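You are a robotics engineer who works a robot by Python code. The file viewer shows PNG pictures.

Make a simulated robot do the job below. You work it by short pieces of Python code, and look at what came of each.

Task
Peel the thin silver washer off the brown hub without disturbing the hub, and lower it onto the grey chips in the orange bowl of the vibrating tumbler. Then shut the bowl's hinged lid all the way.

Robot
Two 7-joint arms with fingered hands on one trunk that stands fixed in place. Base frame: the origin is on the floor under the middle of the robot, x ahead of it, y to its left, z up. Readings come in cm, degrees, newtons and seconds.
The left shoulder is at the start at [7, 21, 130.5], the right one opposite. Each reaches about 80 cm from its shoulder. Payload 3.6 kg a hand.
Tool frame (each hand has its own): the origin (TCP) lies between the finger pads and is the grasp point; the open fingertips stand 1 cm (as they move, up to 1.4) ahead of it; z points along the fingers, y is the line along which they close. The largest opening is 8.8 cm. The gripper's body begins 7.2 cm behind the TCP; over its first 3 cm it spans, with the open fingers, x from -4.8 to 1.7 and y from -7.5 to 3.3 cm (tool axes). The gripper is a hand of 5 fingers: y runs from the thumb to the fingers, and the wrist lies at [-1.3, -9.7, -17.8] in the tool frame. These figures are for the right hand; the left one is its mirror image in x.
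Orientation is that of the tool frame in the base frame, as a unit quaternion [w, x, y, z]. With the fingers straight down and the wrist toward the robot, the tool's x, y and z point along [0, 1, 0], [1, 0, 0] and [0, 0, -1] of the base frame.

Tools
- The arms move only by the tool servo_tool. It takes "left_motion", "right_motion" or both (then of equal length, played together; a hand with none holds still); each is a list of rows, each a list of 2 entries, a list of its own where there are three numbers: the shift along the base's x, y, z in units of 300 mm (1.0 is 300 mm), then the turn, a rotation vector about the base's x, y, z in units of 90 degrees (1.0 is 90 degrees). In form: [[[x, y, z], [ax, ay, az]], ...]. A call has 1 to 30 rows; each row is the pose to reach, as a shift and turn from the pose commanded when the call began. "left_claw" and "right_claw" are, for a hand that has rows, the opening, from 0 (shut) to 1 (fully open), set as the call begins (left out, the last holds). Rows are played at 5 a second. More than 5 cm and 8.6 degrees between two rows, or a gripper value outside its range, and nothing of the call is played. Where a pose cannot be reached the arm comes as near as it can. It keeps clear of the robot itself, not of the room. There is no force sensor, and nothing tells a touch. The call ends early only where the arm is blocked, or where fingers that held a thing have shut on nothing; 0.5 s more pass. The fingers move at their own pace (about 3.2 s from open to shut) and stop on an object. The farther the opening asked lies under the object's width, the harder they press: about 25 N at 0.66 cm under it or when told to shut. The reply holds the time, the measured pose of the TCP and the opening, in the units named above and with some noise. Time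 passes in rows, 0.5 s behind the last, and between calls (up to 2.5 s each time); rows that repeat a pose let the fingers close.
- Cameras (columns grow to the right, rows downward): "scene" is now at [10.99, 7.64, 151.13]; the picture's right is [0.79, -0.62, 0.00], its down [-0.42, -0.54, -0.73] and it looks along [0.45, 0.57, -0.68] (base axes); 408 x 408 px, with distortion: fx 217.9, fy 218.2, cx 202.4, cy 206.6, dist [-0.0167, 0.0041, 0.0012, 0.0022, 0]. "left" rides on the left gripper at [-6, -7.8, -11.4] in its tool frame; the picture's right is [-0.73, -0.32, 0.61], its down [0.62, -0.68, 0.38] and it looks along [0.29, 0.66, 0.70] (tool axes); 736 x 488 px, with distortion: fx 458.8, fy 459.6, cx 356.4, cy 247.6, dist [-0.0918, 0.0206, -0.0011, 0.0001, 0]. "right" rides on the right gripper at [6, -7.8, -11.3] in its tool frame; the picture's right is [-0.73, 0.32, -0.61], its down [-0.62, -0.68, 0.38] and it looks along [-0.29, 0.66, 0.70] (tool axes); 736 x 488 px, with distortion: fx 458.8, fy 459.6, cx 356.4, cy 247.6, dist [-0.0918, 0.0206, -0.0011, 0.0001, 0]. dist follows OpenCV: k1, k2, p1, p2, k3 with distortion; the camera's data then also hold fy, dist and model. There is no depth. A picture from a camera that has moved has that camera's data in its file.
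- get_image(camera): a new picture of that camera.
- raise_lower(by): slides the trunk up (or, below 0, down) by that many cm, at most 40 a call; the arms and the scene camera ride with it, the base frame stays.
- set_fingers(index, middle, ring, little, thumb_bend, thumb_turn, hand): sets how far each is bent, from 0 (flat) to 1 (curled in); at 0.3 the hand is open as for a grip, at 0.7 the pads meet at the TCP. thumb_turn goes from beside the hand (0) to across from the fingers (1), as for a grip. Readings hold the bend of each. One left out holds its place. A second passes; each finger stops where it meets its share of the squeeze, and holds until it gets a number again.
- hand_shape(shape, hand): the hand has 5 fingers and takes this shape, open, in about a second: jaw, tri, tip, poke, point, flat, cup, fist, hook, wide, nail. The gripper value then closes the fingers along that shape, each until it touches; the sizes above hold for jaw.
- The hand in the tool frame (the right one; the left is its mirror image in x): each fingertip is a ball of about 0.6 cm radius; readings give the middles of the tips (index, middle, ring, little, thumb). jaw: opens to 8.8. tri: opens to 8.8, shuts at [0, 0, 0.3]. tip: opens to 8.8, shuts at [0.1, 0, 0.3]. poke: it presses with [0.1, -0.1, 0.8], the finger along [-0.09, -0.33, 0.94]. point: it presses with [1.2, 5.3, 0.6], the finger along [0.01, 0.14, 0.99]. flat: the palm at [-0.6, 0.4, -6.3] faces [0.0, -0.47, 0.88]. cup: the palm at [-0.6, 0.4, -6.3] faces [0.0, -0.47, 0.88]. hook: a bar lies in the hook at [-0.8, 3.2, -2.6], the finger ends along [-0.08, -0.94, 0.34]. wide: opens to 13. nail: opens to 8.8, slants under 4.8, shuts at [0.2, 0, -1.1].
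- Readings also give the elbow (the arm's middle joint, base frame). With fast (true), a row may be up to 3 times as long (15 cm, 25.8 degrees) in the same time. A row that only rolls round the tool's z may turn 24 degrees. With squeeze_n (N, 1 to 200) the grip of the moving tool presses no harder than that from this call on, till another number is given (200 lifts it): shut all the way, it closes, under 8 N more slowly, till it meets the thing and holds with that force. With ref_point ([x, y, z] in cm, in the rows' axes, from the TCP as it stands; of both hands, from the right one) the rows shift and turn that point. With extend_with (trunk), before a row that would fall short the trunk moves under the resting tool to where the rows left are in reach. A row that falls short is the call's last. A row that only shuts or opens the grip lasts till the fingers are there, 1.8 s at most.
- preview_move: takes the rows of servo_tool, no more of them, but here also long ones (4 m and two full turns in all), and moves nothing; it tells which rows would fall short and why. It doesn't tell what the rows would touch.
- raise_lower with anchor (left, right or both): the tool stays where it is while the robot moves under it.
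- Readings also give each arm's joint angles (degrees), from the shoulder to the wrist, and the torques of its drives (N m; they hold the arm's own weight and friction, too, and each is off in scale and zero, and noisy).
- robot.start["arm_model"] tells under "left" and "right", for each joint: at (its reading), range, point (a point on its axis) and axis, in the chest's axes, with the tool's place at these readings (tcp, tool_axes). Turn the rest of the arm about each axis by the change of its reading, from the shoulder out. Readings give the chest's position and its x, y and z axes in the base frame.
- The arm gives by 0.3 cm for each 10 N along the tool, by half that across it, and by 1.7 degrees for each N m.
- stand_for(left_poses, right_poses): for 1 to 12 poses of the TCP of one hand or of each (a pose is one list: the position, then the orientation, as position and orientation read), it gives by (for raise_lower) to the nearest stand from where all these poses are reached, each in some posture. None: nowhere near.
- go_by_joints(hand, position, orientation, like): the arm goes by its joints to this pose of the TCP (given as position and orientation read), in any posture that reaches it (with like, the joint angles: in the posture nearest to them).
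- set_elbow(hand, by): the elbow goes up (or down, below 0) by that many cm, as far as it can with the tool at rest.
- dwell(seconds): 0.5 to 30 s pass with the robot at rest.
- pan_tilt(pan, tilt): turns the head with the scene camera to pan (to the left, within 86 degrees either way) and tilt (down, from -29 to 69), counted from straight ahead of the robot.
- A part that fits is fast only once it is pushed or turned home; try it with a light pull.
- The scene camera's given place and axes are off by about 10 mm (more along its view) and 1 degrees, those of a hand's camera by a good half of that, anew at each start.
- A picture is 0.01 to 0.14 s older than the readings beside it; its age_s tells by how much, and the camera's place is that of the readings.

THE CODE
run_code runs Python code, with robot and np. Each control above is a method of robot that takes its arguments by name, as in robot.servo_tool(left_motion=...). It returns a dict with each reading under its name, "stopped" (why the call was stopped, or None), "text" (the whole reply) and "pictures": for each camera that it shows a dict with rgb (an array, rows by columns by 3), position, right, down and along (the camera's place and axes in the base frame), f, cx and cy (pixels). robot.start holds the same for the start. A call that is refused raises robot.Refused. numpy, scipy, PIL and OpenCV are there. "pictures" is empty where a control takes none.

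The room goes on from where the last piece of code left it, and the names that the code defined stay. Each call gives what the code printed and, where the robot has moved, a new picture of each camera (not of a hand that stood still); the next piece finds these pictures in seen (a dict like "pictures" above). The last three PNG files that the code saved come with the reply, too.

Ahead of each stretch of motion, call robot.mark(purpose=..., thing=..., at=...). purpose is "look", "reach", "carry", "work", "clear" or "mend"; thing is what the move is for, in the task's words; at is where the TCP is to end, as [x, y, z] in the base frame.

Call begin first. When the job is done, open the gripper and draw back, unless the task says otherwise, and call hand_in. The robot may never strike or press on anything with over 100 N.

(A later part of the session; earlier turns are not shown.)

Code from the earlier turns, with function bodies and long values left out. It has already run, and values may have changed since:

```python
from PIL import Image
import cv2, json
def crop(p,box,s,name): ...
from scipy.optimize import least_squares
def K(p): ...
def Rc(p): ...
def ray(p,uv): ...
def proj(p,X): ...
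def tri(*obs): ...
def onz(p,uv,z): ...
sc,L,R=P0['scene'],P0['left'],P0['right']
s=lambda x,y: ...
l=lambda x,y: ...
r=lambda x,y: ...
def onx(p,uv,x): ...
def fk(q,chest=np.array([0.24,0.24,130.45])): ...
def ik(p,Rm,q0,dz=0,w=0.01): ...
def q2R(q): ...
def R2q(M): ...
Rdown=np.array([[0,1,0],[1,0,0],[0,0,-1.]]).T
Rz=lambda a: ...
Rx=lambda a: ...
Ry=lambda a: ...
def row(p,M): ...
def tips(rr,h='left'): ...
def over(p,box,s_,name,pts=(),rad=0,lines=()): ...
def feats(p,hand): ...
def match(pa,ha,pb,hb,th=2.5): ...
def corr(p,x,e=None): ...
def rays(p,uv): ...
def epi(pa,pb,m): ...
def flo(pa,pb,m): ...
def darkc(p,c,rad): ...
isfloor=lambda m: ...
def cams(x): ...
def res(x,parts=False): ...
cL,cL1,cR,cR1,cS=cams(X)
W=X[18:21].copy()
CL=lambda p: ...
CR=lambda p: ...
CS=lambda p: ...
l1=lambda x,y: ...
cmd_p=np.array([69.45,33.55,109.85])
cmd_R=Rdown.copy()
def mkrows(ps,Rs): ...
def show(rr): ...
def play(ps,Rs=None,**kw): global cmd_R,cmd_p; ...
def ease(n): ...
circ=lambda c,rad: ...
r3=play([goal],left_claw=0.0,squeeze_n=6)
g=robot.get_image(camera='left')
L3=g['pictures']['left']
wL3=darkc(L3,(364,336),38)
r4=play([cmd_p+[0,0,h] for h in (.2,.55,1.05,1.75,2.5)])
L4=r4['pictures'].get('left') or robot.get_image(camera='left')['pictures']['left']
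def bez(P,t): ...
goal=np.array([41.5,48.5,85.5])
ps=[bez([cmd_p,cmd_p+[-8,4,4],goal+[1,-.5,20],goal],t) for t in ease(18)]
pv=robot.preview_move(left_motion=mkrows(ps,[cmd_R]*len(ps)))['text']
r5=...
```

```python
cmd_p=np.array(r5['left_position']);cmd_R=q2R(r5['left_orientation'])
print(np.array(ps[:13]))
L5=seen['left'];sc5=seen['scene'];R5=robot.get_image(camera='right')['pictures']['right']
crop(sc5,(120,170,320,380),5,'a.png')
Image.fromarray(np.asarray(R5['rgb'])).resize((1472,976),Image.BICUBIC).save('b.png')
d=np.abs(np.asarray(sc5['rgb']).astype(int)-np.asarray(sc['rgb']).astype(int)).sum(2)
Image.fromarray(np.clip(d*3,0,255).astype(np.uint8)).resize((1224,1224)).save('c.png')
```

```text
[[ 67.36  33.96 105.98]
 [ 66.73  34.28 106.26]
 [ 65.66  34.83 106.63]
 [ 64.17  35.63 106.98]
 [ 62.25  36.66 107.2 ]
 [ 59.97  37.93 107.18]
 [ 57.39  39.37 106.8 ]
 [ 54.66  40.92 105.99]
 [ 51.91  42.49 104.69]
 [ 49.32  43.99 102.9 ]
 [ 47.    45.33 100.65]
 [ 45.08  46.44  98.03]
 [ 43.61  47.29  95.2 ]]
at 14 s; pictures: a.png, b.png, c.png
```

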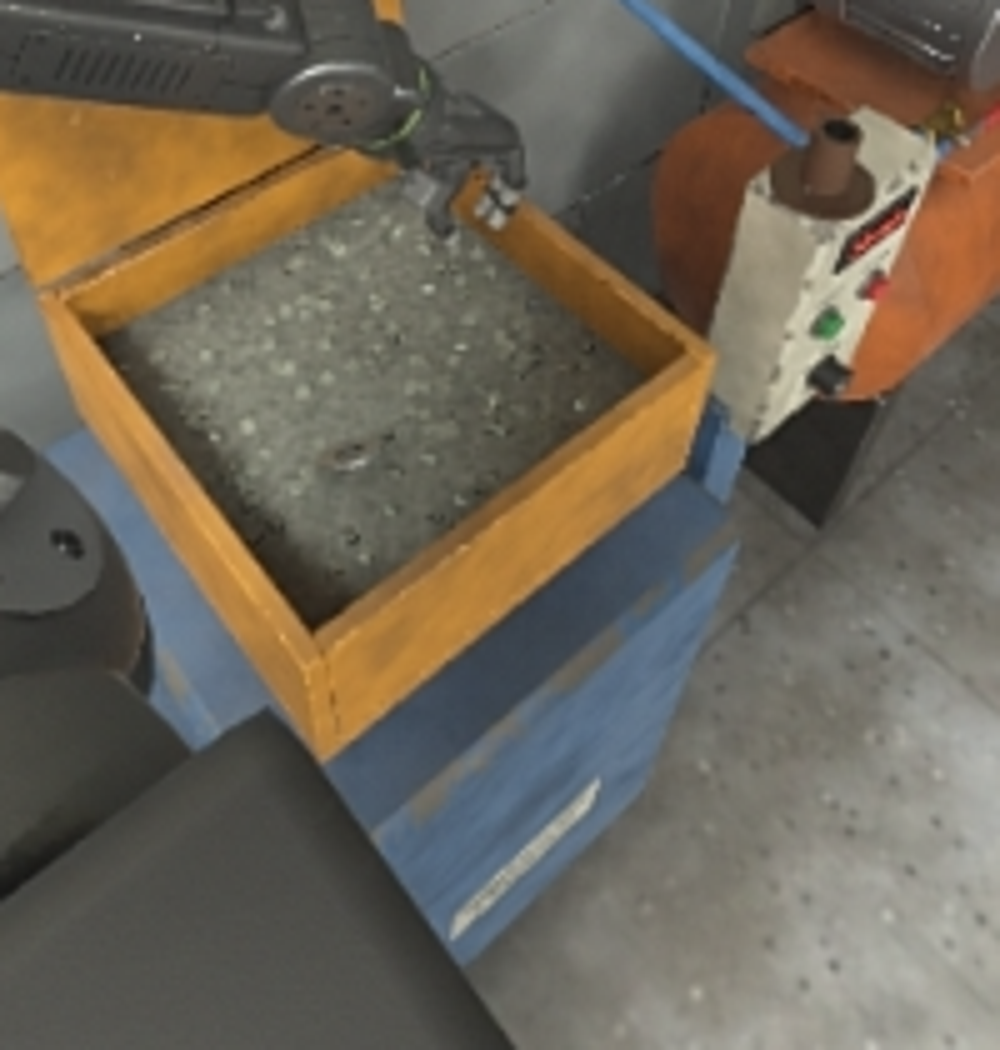

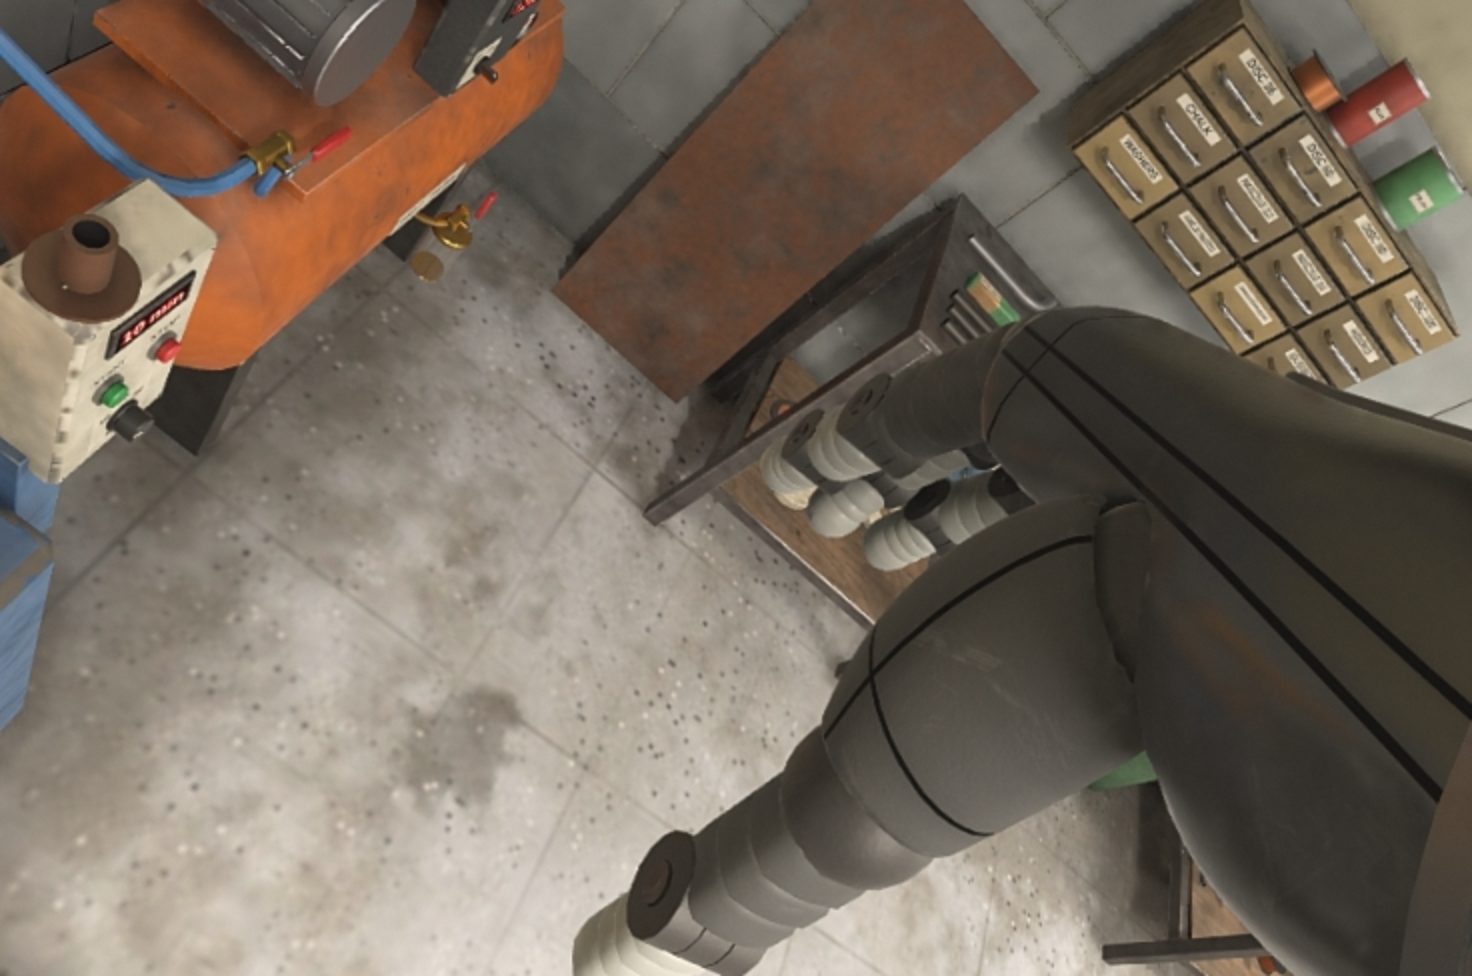

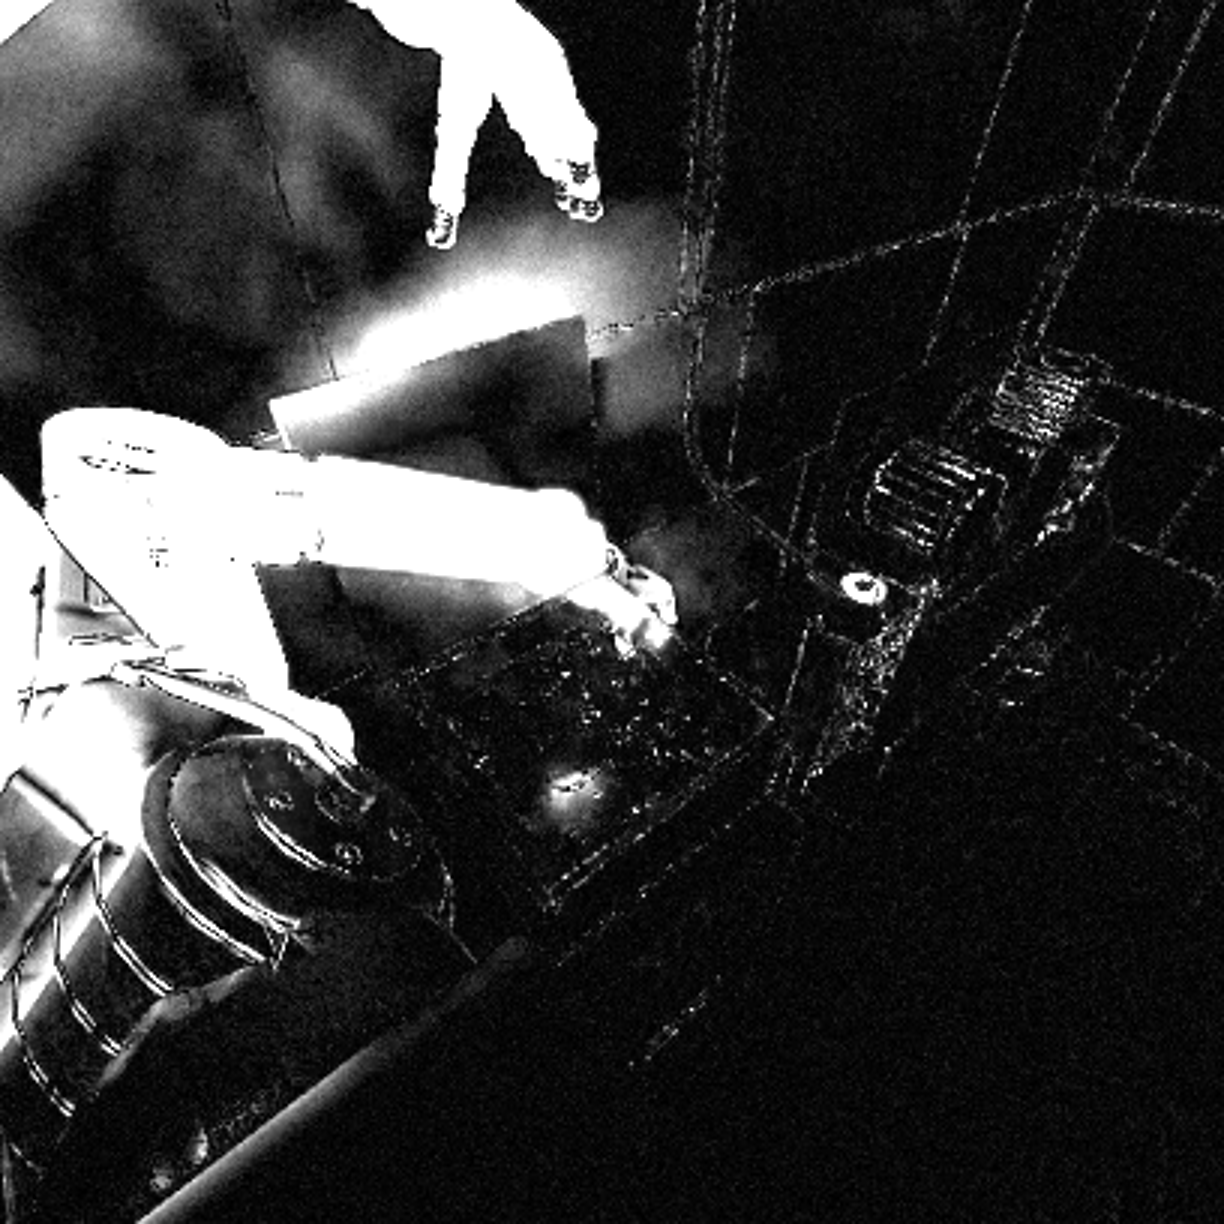

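```python
sc6=robot.get_image(camera='scene')['pictures']['scene'];L6=robot.get_image(camera='left')['pictures']['left']
crop(sc6,(120,180,270,320),7,'a.png')
Image.fromarray(np.asarray(L6['rgb'])).save('b.png')
d=np.abs(np.asarray(sc6['rgb']).astype(int)-np.asarray(sc5['rgb']).astype(int)).sum(2)
Image.fromarray(np.clip(d*3,0,255).astype(np.uint8)).crop((120,180,270,320)).resize((1050,980)).save('c.png')
```

```text
at 14 s; pictures: a.png, b.png, c.png
```

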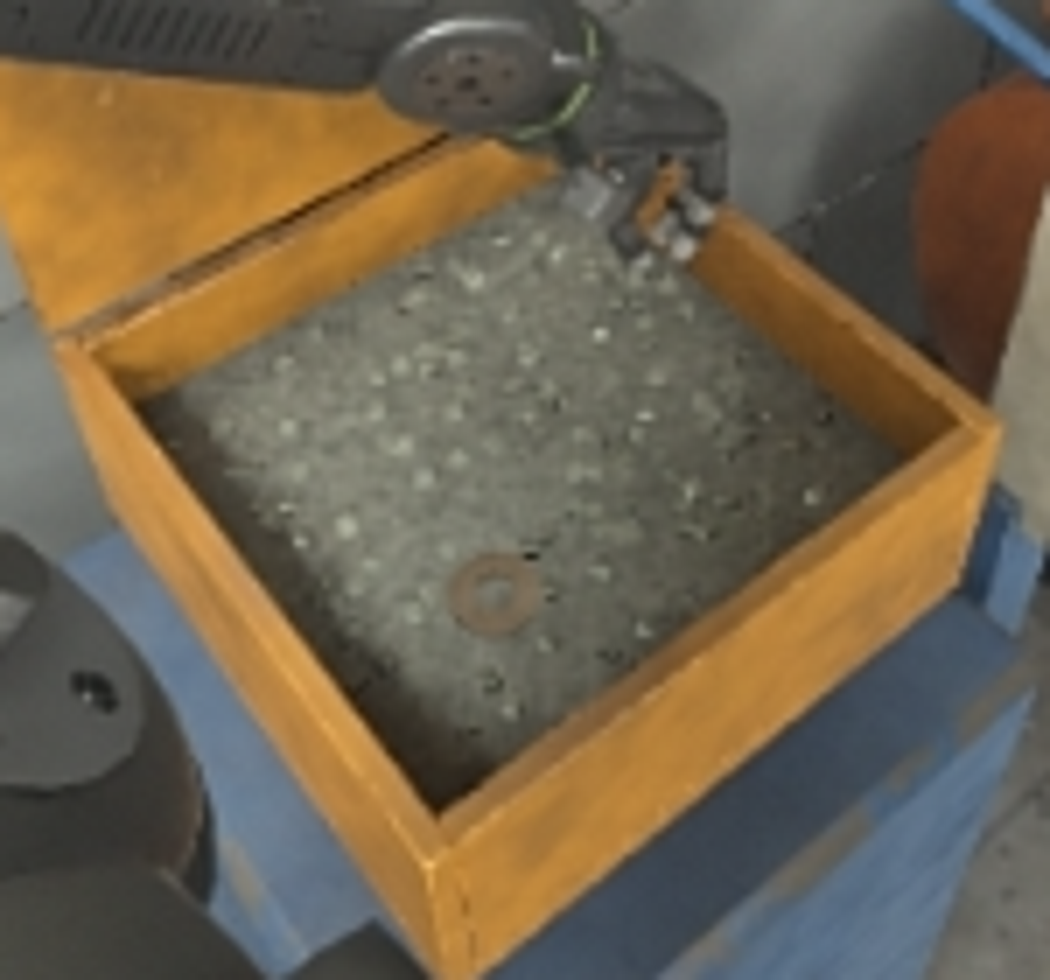

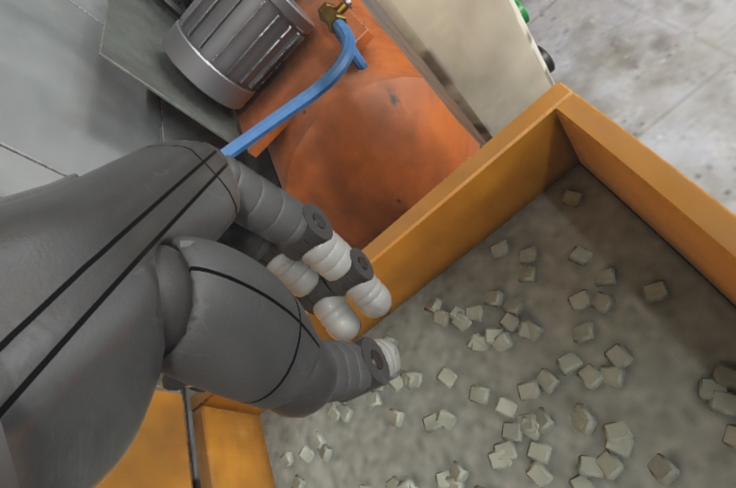

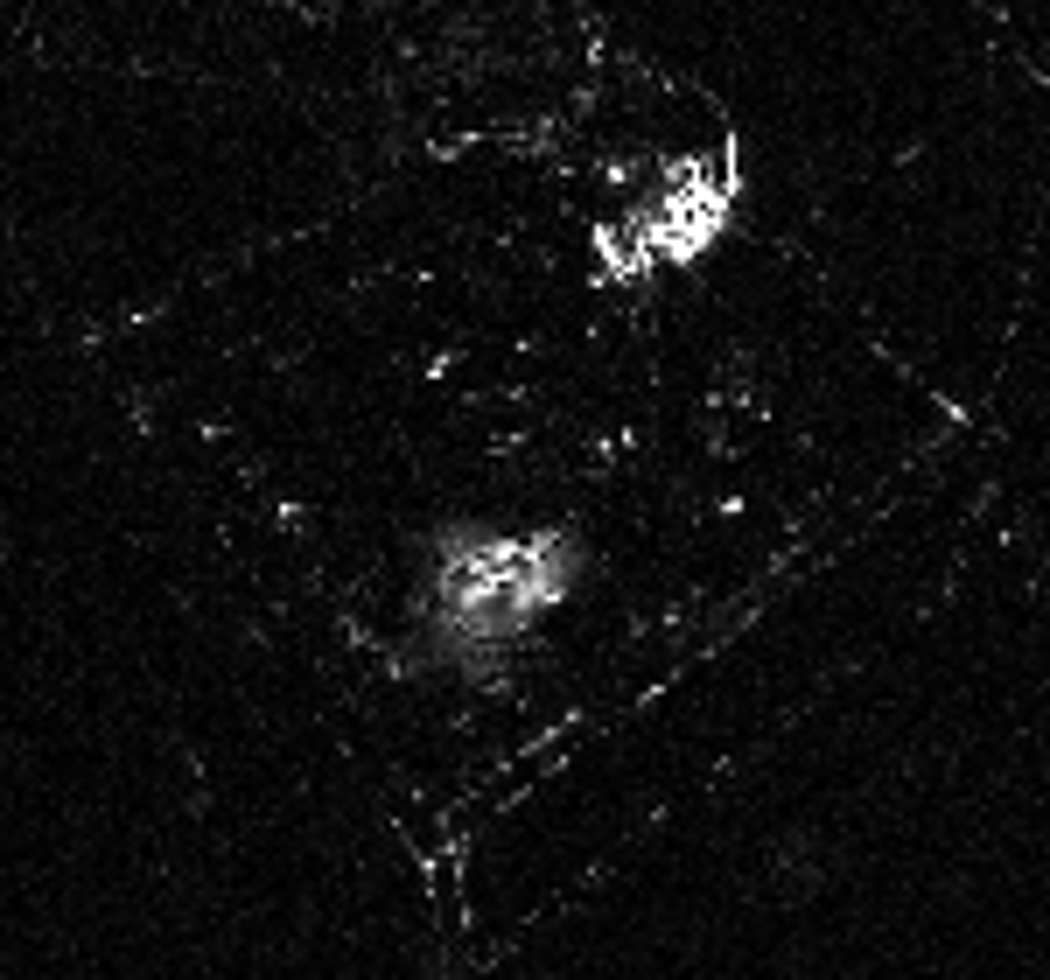

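```python
cL6=CL(L6);cS6=CS(sc6)
m=match(cL6,'left',cL,'left',th=.5)
Pm=np.array([k[2] for k in m]);Pb=Pm[(Pm[:,0]<57)&(Pm[:,1]>33)&(Pm[:,1]<67)]
print(len(Pb),np.percentile(Pb[:,2],[5,25,50,75,95]))
W2=onz(cS6,(120+494/7-.5,180+594/7-.5),81.3);print(W2)
print('corner',tri((cL6,(560,83)),(cL,(595,239.5))))
goal=np.r_[W2[:2],85.5]
for yaw in (0,15,30):
    print(yaw,robot.preview_move(left_motion=mkrows([goal,goal-[0,0,3.5]],[Rz(yaw)@Rdown]*2))['text'])
    print(ik(goal-[0,0,3.5],Rz(yaw)@Rdown,np.array(r5['left_joint angles'])))
```

```text
31 [79.56 81.74 81.95 82.26 83.35]
[33.68 44.51 81.3 ]
corner (array([57.86, 32.65, 87.97]), [0.04, 0.04])
0 every row is in reach
left fingertips at the last pose, as now bent (base frame): [[34.7, 43.8, 81.6], [34.7, 45.2, 81.6], [33.1, 46.6, 86.6], [33.0, 47.5, 87.2], [32.8, 44.4, 81.7]]
(array([-35.77,  68.58,  -9.06, 100.  ,  24.02, -17.66,  45.76]), np.float64(0.0010021949932772268), array([  2.62,  49.46, 119.43]))
15 every row is in reach
left fingertips at the last pose, as now bent (base frame): [[34.8, 44.1, 81.6], [34.4, 45.4, 81.6], [32.6, 46.4, 86.6], [32.3, 47.2, 87.2], [32.8, 44.2, 81.7]]
(array([  2.92,  81.48, -61.32, 103.8 , -10.38, -30.28, 107.8 ]), np.float64(0.0010981712599408887), array([  8.84,  51.02, 123.57]))
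30 every row is in reach
left fingertips at the last pose, as now bent (base frame): [[34.9, 44.4, 81.6], [34.2, 45.6, 81.6], [32.2, 46.0, 86.6], [31.6, 46.8, 87.2], [32.9, 44.0, 81.7]]
(array([  7.12,  79.54, -64.56, 106.35,  -3.15, -43.2 , 113.09]), np.float64(0.0007743081267452938), array([  9.34,  50.75, 122.62]))
at 14 s; pictures: scene, left
```

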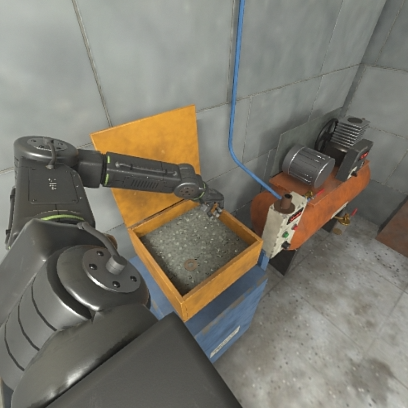

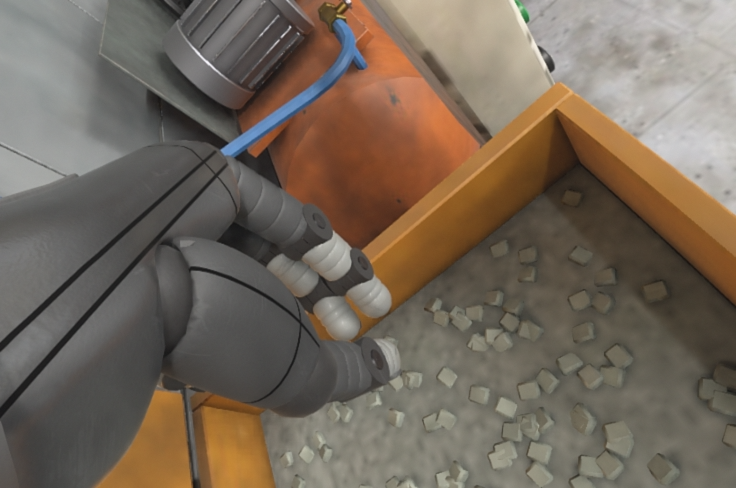

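```python
robot.mark(purpose="mend",thing="thin silver washer",at=[33.6,44.3,82.5])
rr=robot.hand_shape(shape='nail',hand='left');show(rr)
goal=np.array([33.6,44.3,85.5])
ps=[bez([cmd_p,goal+[2,0,9],goal],t) for t in ease(10)]
r7=play(ps,[Rdown]*10,left_claw=0.66)
print(tips(r7))
```

```text
stopped None
time 15.4
left_position [45.39, 45.93, 98.89]
left_orientation [-0.001, 0.707, 0.708, 0.0]
left_opening 8.16
left_bend [0.33, 0.91, 0.95, 0.96, 0.32, 0.98]
left_fingertips [[-0.21, 4.57, 0.32], [0.73, -0.48, -3.71], [2.13, -0.6, -4.59], [2.96, -0.71, -5.17], [0.07, -4.82, 0.23]]
left_joint angles [39.0, 90.3, -64.6, 105.3, 63.1, -31.0, 30.7]
left_joint torques [4.71, 8.9, 6.33, 0.43, -0.15, 0.47, -0.04]
left_elbow [9.42, 51.57, 129.52]
chest position [0.27, 0.19, 130.45]
[]
stopped None
time 18.8
left_position [33.78, 44.15, 85.44]
left_orientation [0.0, 0.707, 0.708, 0.0]
left_opening 5.82
left_bend [0.47, 0.93, 0.95, 0.96, 0.38, 1.0]
left_fingertips [[0.0, 3.53, -0.52], [0.67, -0.29, -3.9], [2.13, -0.6, -4.59], [3.06, -0.77, -5.21], [0.02, -3.68, -0.61]]
left_joint angles [34.3, 89.2, -92.4, 107.5, -15.7, -19.2, 105.0]
left_joint torques [2.82, 9.21, 4.24, 1.11, -0.12, 0.02, -0.05]
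left_elbow [8.91, 51.77, 127.75]
chest position [0.24, 0.18, 130.45]
["left joints allow a turn about the tool's z of: [10.0, -80.0]"]
[[37.31 44.15 85.96]
 [33.49 44.82 89.34]
 [33.18 46.28 90.03]
 [33.01 47.21 90.65]
 [30.1  44.16 86.05]]
at 19 s; pictures: scene, left
```

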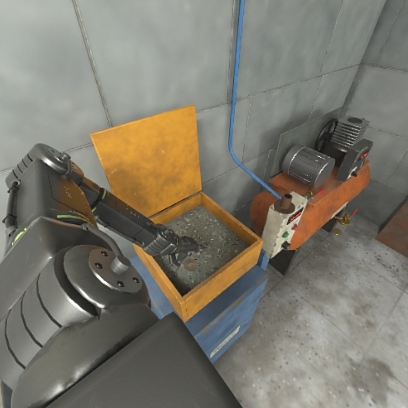

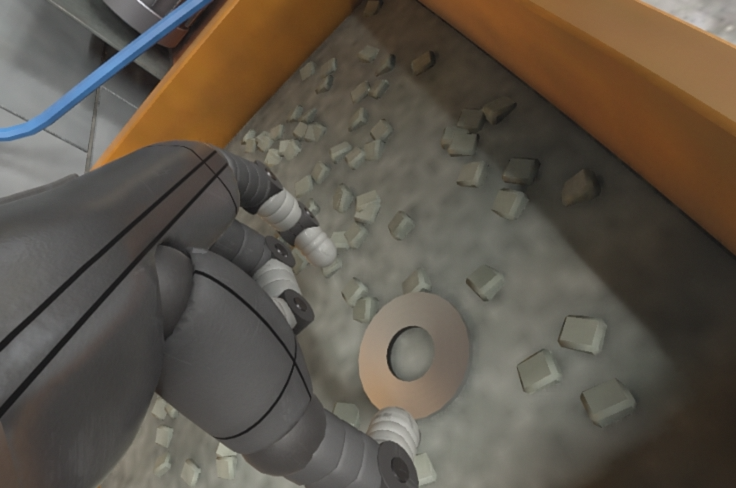

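```python
L7=seen['left'];cL7=CL(L7)
im=np.asarray(L7['rgb']).astype(float)
red=cv2.GaussianBlur(im[...,0]-im[...,1],(0,0),.8)
msk=np.zeros(red.shape,np.uint8);msk[280:430,345:485]=(red[280:430,345:485]>11)
cs,_=cv2.findContours(msk,cv2.RETR_EXTERNAL,cv2.CHAIN_APPROX_NONE);c=max(cs,key=len)[:,0].astype(float)
c=c[c[:,1]<400]
def fitc(p,c,rad=None,z=None):
    D=rays(p,c)
    def f(x):
        zz=x[2] if z is None else z; rr=rad if z is None else x[2]
        Q=p['position']+D*((zz-p['position'][2])/D[:,2])[:,None]
        return np.linalg.norm(Q[:,:2]-x[:2],axis=1)-rr
    return least_squares(f,[33.6,44.3,81.5 if z is None else 2.3],loss='soft_l1',f_scale=.03).x
print(fitc(cL7,c,rad=2.37),fitc(cL7,c,z=81.5))
print(tri((cL7,(410.5,353)),(cS6,(120+494/7-.5,180+594/7-.5))))
m=match(cL7,'left',cL6,'left',th=.6)
Pm=np.array([k[2] for k in m]);Pb=Pm[(Pm[:,0]<57)&(Pm[:,1]>33)&(Pm[:,1]<67)]
print(len(Pb),np.sort(Pb[:,2]))
W2=fitc(cL7,c,rad=2.37)
over(cL7,(270,200,540,488),4,'a.png',tips(r7),.6,[circ(W2,2.37)])
```

```text
[27.04 36.27 97.18] [34.58 45.33  1.94]
(array([33.27, 43.85, 83.08]), [0.27, 0.27])
3 [78.29 82.41 82.44]
at 19 s; pictures: a.png
```

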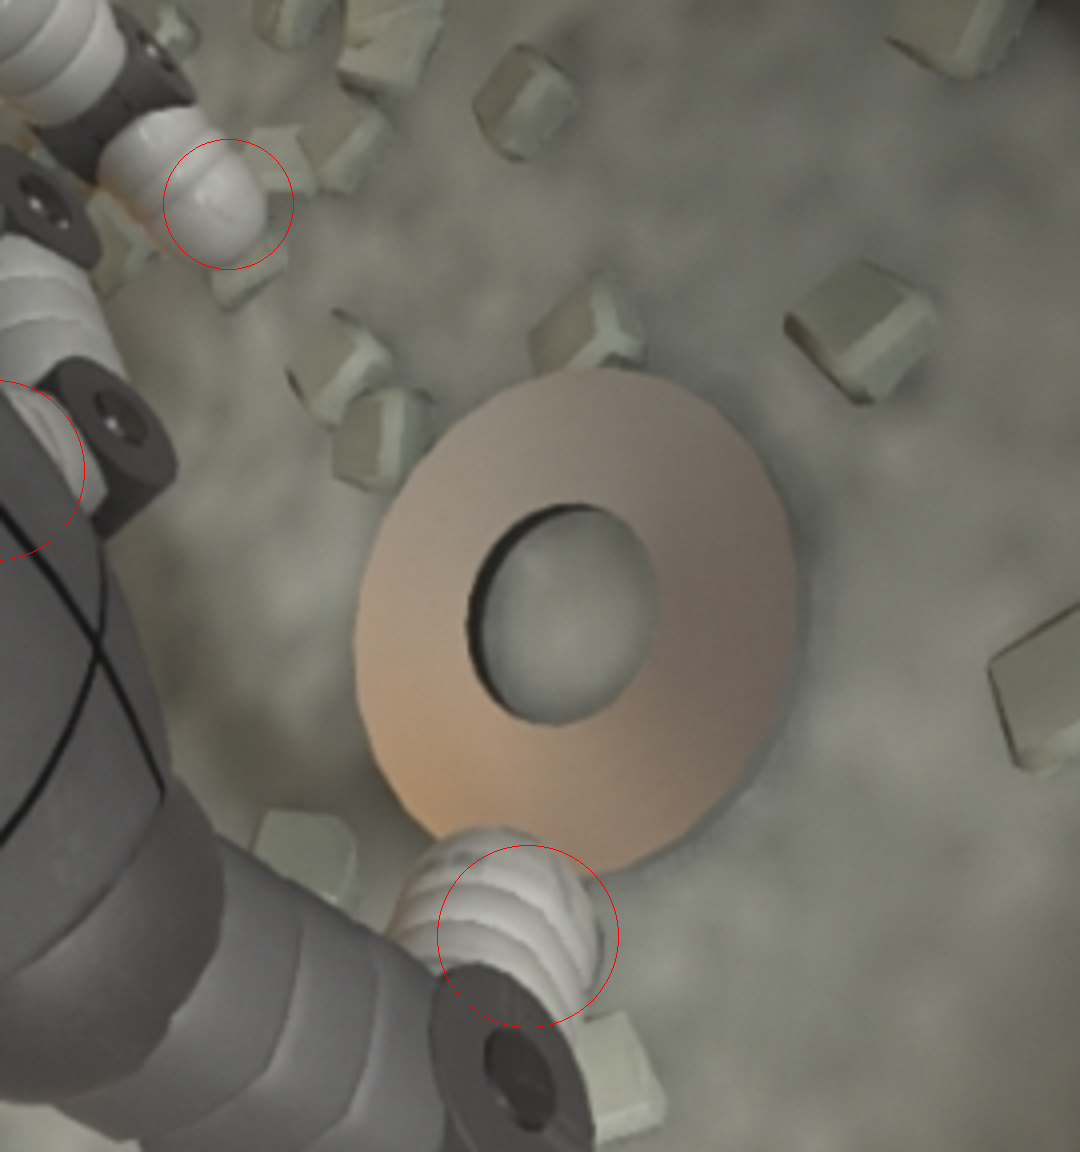

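```python
t7=lambda P:np.array([(270+x/4-.5,200+y/4-.5) for x,y in P])
out7=t7([(355,650),(362,580),(385,505),(425,447),(470,408),(530,378),(600,367),(660,376),(715,405),(760,458),(790,530),(798,600),(785,680),(745,765),(690,830),(630,866),(405,805),(372,740)])
inn7=t7([(466,625),(480,565),(520,520),(580,503),(630,522),(658,590),(640,665),(600,712),(550,726),(495,700)])
def fitw(p,out,inn,rad=2.37,x0=(33.6,44.3,82),tilt=True):
    def f(x):
        n=np.array([x[3],x[4],1.]);o=[]
        for c,rr in ((out,rad),(inn,x[5])):
            D=rays(p,c);Q=p['position']+D*(((x[:3]-p['position'])@n)/(D@n))[:,None]
            o.append(np.linalg.norm(Q-x[:3],axis=1)-rr)
        o.append(x[3:5]*(0.01 if tilt else 100))
        return np.concatenate(o)
    s_=least_squares(f,[*x0,0,0,1]);return s_.x,np.std(s_.fun)
print(fitw(cL7,out7,inn7),fitw(cL7,out7,inn7,tilt=False))
W2=fitw(cL7,out7,inn7,tilt=False)[0][:3]
over(cL7,(270,200,540,488),4,'a.png',[],.6,[circ(W2,2.37)])
print(proj(cS6,W2),(120+494/7-.5,180+594/7-.5))
# floor line against bowl walls
for q in [(415,0),(600,140),(736,255)]: print([onz(cL7,q,z) for z in (81.5,82,82.5)])
for q in [(581,165),(736,305)]: print([onz(cL6,q,z) for z in (81.5,82,82.5)])
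```

```text
(array([33.7 , 44.28, 82.74, -0.02,  0.01,  1.03]), np.float64(0.015694467312844976)) (array([33.67, 44.24, 82.82, -0.  ,  0.  ,  1.03]), np.float64(0.019375356074948235))
[[190.27 262.6 ]] (190.07142857142856, 264.3571428571429)
[array([53.05, 34.23, 81.5 ]), array([52.18, 34.36, 82.  ]), array([51.32, 34.49, 82.5 ])]
[array([36.59, 34.11, 81.5 ]), array([36.25, 34.24, 82.  ]), array([35.91, 34.38, 82.5 ])]
[array([30.42, 34.15, 81.5 ]), array([30.28, 34.29, 82.  ]), array([30.14, 34.42, 82.5 ])]
[array([56.65, 34.12, 81.5 ]), array([56.32, 34.22, 82.  ]), array([55.99, 34.32, 82.5 ])]
[array([43.79, 34.01, 81.5 ]), array([43.68, 34.12, 82.  ]), array([43.57, 34.22, 82.5 ])]
at 19 s; pictures: a.png
```

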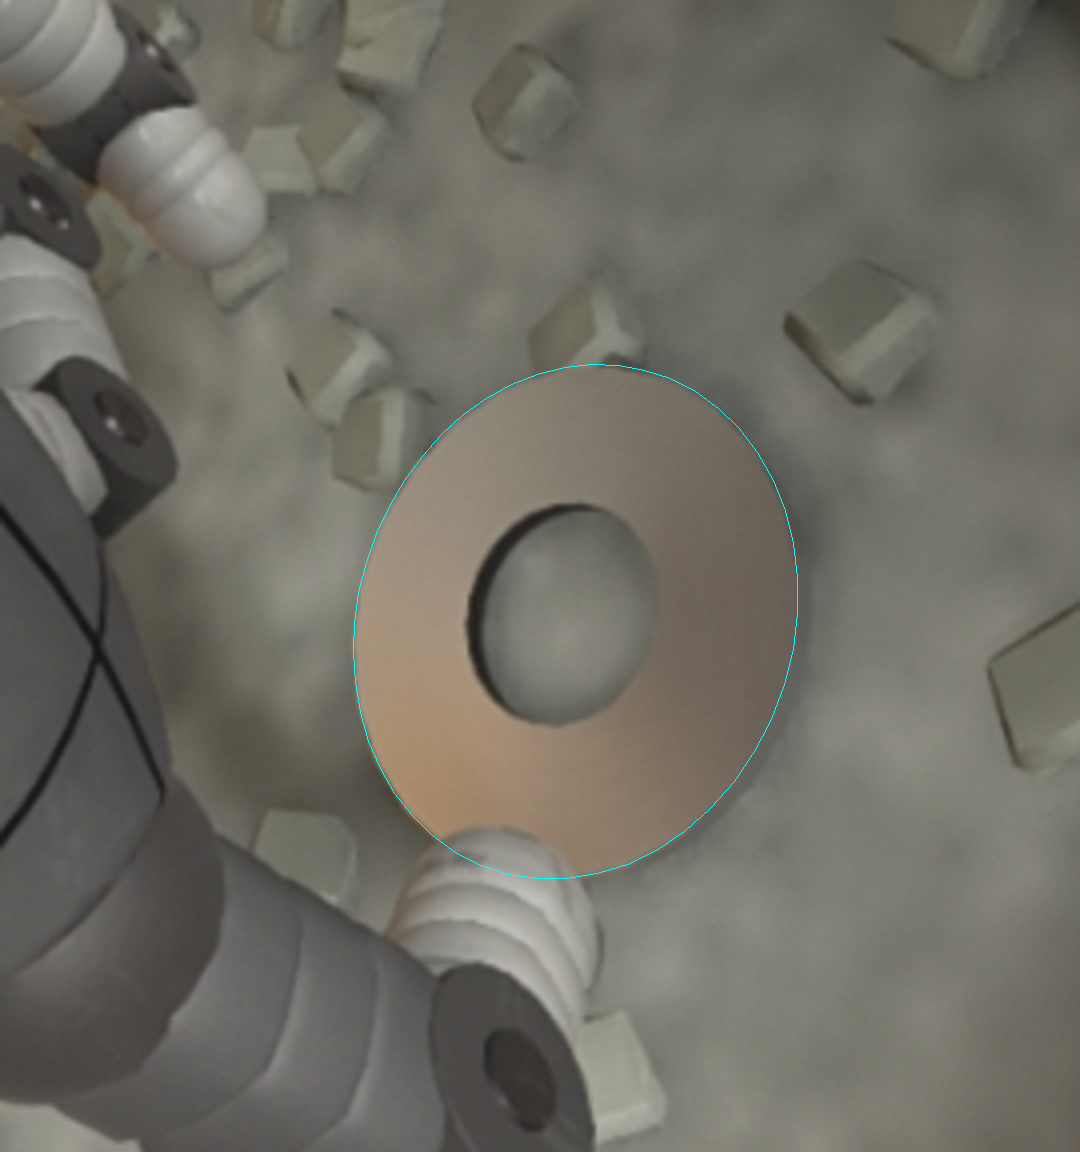

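```python
robot.mark(purpose="mend",thing="thin silver washer",at=[33.75,44.27,82.45])
goal=cmd_p+[0.05,0.05,-3.15]
r8=play([cmd_p+(goal-cmd_p)*t for t in (.25,.55,.8,.94,1)])
L8=r8['pictures'].get('left') or robot.get_image(camera='left')['pictures']['left']
print(tips(r8))
over(CL(L8),(240,200,510,488),4,'a.png',tips(r8),.6,[circ(W2,2.37)])
```

```text
stopped None
time 20.1
left_position [33.59, 44.4, 82.31]
left_orientation [-0.001, 0.706, 0.708, 0.0]
left_opening 5.79
left_bend [0.47, 0.93, 0.95, 0.96, 0.38, 1.0]
left_fingertips [[0.0, 3.53, -0.52], [0.67, -0.29, -3.9], [2.13, -0.6, -4.59], [3.06, -0.77, -5.21], [0.02, -3.68, -0.61]]
left_joint angles [31.1, 84.4, -92.1, 101.6, -25.3, -19.2, 114.4]
left_joint torques [1.59, 8.56, 3.22, 0.85, -0.13, 0.04, -0.02]
left_elbow [9.74, 51.08, 125.51]
chest position [0.23, 0.17, 130.46]
["left joints allow a turn about the tool's z of: [10.0, -130.0]"]
[[37.12 44.41 82.83]
 [33.3  45.06 86.21]
 [32.99 46.52 86.9 ]
 [32.82 47.45 87.53]
 [29.91 44.41 82.93]]
at 20 s; pictures: scene, left, a.png
```

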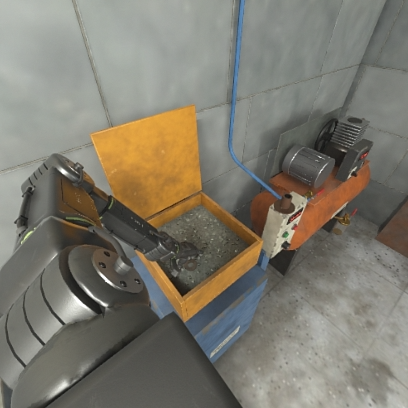

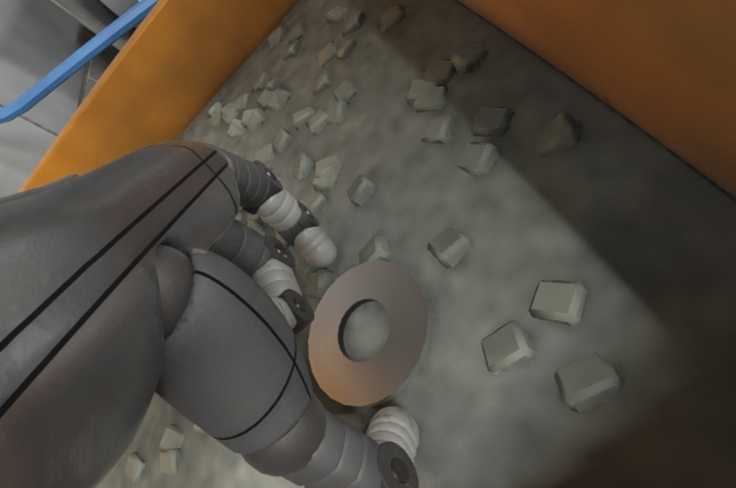

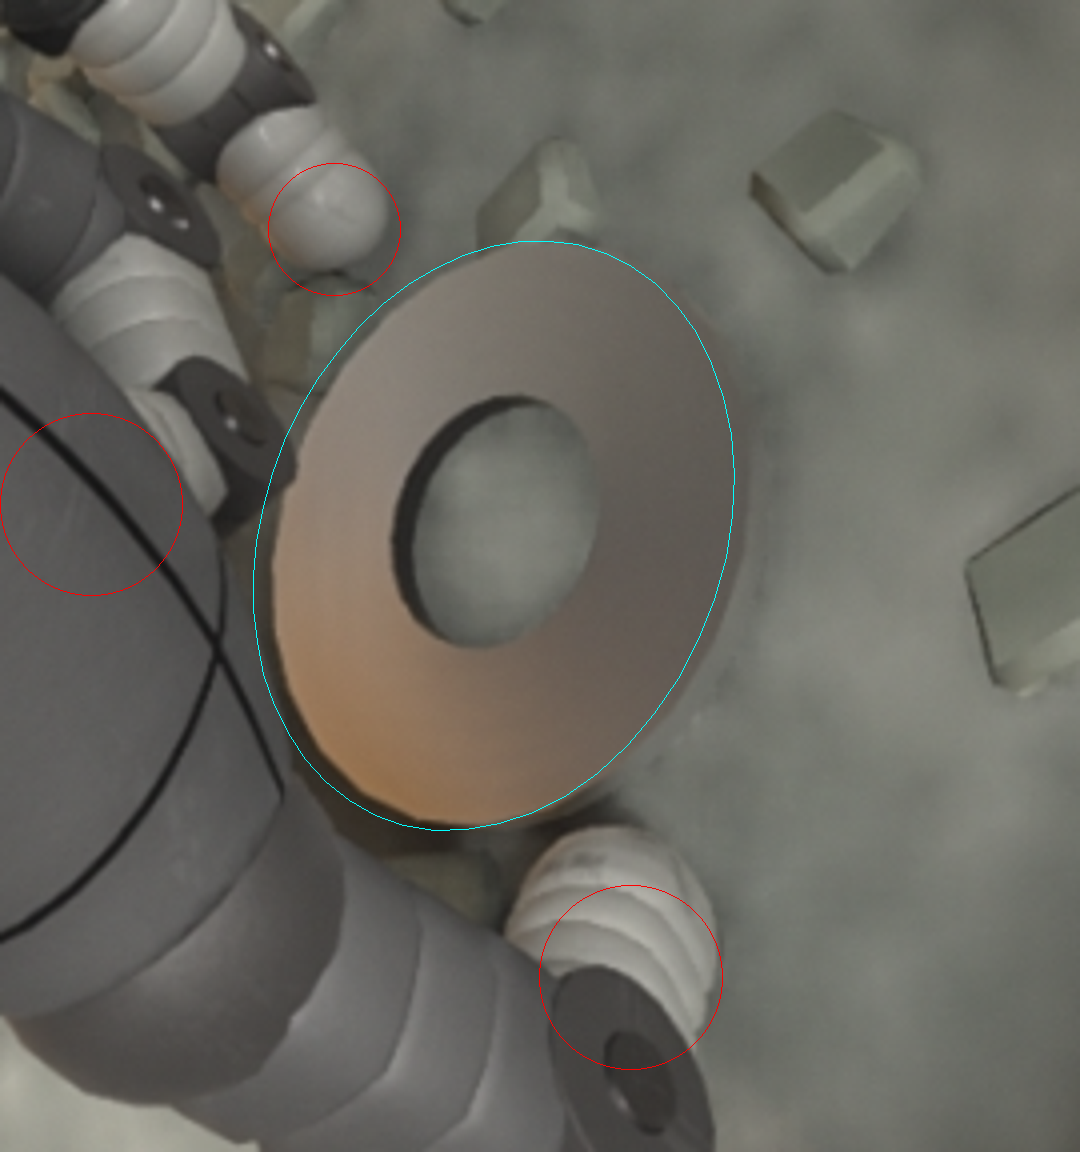

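```python
cL8=CL(L8)
t8=lambda P:np.array([(240+x/4-.5,200+y/4-.5) for x,y in P])
out8=t8([(272,590),(280,505),(325,392),(380,320),(440,270),(545,241),(620,252),(690,305),(290,700),(340,775),(410,817),(480,826)])
inn8=t8([(392,545),(408,475),(450,418),(515,394),(570,412),(600,480),(580,570),(535,630),(478,648),(420,620)])
print(fitw(cL8,out8,inn8,tilt=False))
m=match(cL7,'left',cL8,'left',th=1)
Pm=np.array([k[2] for k in m]);Pb=Pm[(Pm[:,0]<45)&(Pm[:,1]>35)&(Pm[:,1]<67)]
print(len(Pb),np.sort(Pb[:,2]))
print(tri((cL7,t7([(563,614)])[0]),(cL8,t8([(496,521)])[0])))
```

```text
(array([33.66, 44.14, 82.7 , -0.  ,  0.  ,  1.03]), np.float64(0.016611330910115362))
67 [80.48 81.46 81.54 81.55 81.56 81.65 81.71 81.78 81.8  81.83 81.83 81.83
 81.84 81.84 81.86 81.87 81.89 81.92 81.92 81.93 81.93 81.93 81.94 81.95
 81.95 81.96 81.97 82.01 82.02 82.04 82.04 82.04 82.05 82.06 82.06 82.07
 82.07 82.1  82.13 82.13 82.14 82.15 82.16 82.17 82.18 82.19 82.19 82.2
 82.21 82.22 82.22 82.22 82.23 82.25 82.25 82.25 82.27 82.31 82.32 82.34
 82.67 82.67 82.69 82.74 82.77 83.19 83.73]
(array([34.12, 44.55, 81.91]), [0.05, 0.05])
at 20 s; pictures: none, as the robot has not moved
```

```python
goal=cmd_p+[0.05,-0.1,-0.35]
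r9=play([goal])
r9=play([goal],left_claw=0.0,squeeze_n=5)
L9=r9['pictures'].get('left') or robot.get_image(camera='left')['pictures']['left']
print(tips(r9))
over(CL(L9),(240,200,510,488),4,'a.png')
```

```text
stopped None
time 20.9
left_position [33.62, 44.38, 82.26]
left_orientation [0.0, 0.706, 0.708, 0.001]
left_opening 5.75
left_bend [0.47, 0.93, 0.95, 0.96, 0.38, 1.0]
left_fingertips [[0.0, 3.53, -0.52], [0.67, -0.29, -3.9], [2.13, -0.6, -4.59], [3.06, -0.77, -5.21], [0.02, -3.68, -0.61]]
left_joint angles [31.2, 84.0, -92.1, 101.1, -25.0, -19.0, 114.1]
left_joint torques [0.0, 6.45, 1.27, 0.76, 0.06, 0.27, -0.17]
left_elbow [10.15, 51.26, 125.35]
chest position [0.1, -0.02, 130.45]
["left joints allow a turn about the tool's z of: [10.0, -130.0]"]
stopped None
time 22.6
left_position [33.71, 44.36, 81.87]
left_orientation [-0.001, 0.706, 0.708, 0.0]
left_opening 4.18
left_bend [0.58, 0.98, 0.98, 1.0, 0.39, 1.0]
left_fingertips [[-0.06, 2.69, -1.01], [0.7, -0.31, -4.51], [2.14, -0.54, -5.09], [3.17, -0.69, -5.59], [-0.13, -2.73, -1.07]]
left_joint angles [30.7, 83.5, -92.0, 100.7, -26.1, -19.3, 115.1]
left_joint torques [2.74, 9.61, 3.79, 1.0, -0.19, 0.02, -0.04]
left_elbow [9.96, 51.14, 124.99]
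chest position [0.2, 0.13, 130.49]
["left joints allow a turn about the tool's z of: [10.0, -130.0]"]
[[36.4  44.31 82.88]
 [33.4  45.05 86.38]
 [33.17 46.49 86.96]
 [33.02 47.52 87.47]
 [30.98 44.22 82.94]]
at 23 s; pictures: scene, left, a.png
```

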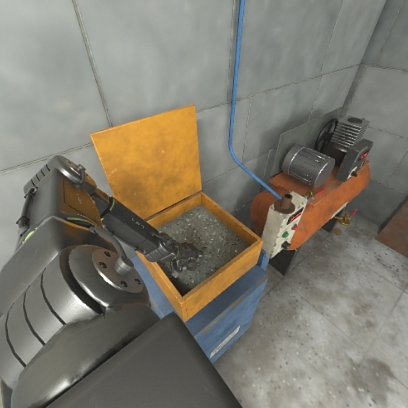

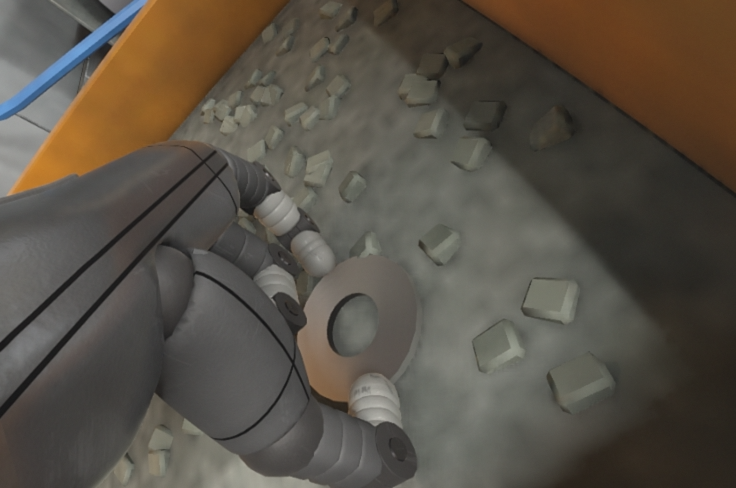

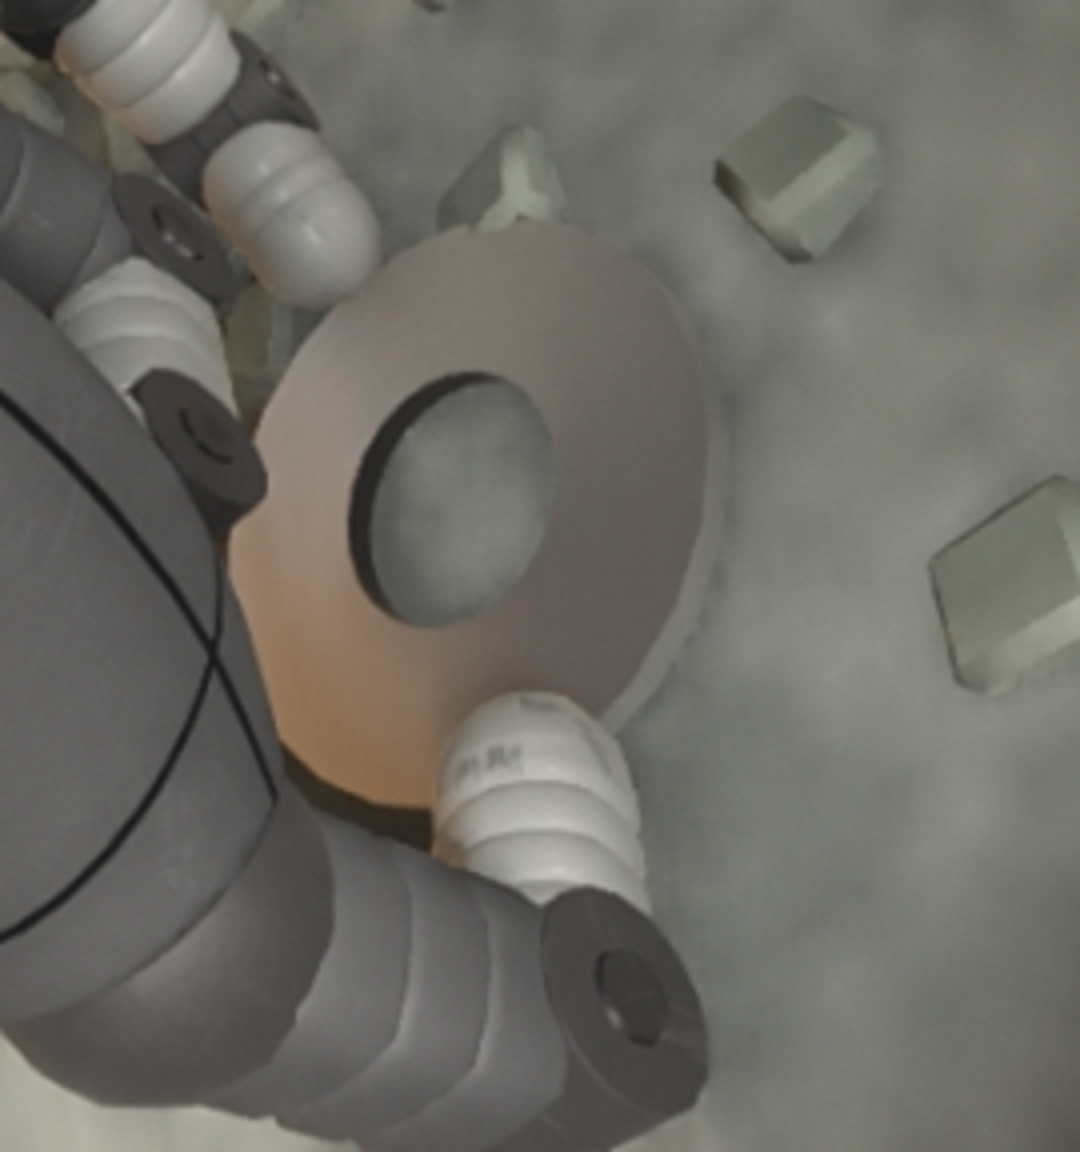

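```python
pick=cmd_p.copy()
robot.mark(purpose="mend",thing="thin silver washer",at=[float(v) for v in pick+[0,0,3.0]])
r10=play([pick+[0,0,h] for h in (.6,1.4,2.2,3.0)])
L10=r10['pictures'].get('left') or robot.get_image(camera='left')['pictures']['left']
over(CL(L10),(240,200,510,488),4,'a.png')
```

```text
stopped None
time 23.9
left_position [33.71, 44.35, 85.09]
left_orientation [-0.001, 0.706, 0.708, 0.0]
left_opening 4.17
left_bend [0.58, 0.99, 1.0, 1.0, 0.39, 1.0]
left_fingertips [[-0.06, 2.69, -1.01], [0.71, -0.29, -4.8], [2.13, -0.42, -5.39], [3.1, -0.52, -5.82], [-0.01, -2.7, -1.1]]
left_joint angles [33.3, 88.5, -91.8, 106.8, -16.9, -19.4, 106.0]
left_joint torques [2.94, 9.74, 4.18, 1.26, -0.16, 0.08, -0.07]
left_elbow [9.1, 51.64, 127.33]
chest position [0.21, 0.14, 130.49]
["left joints allow a turn about the tool's z of: [10.0, -120.0]"]
at 24 s; pictures: scene, left, a.png
```

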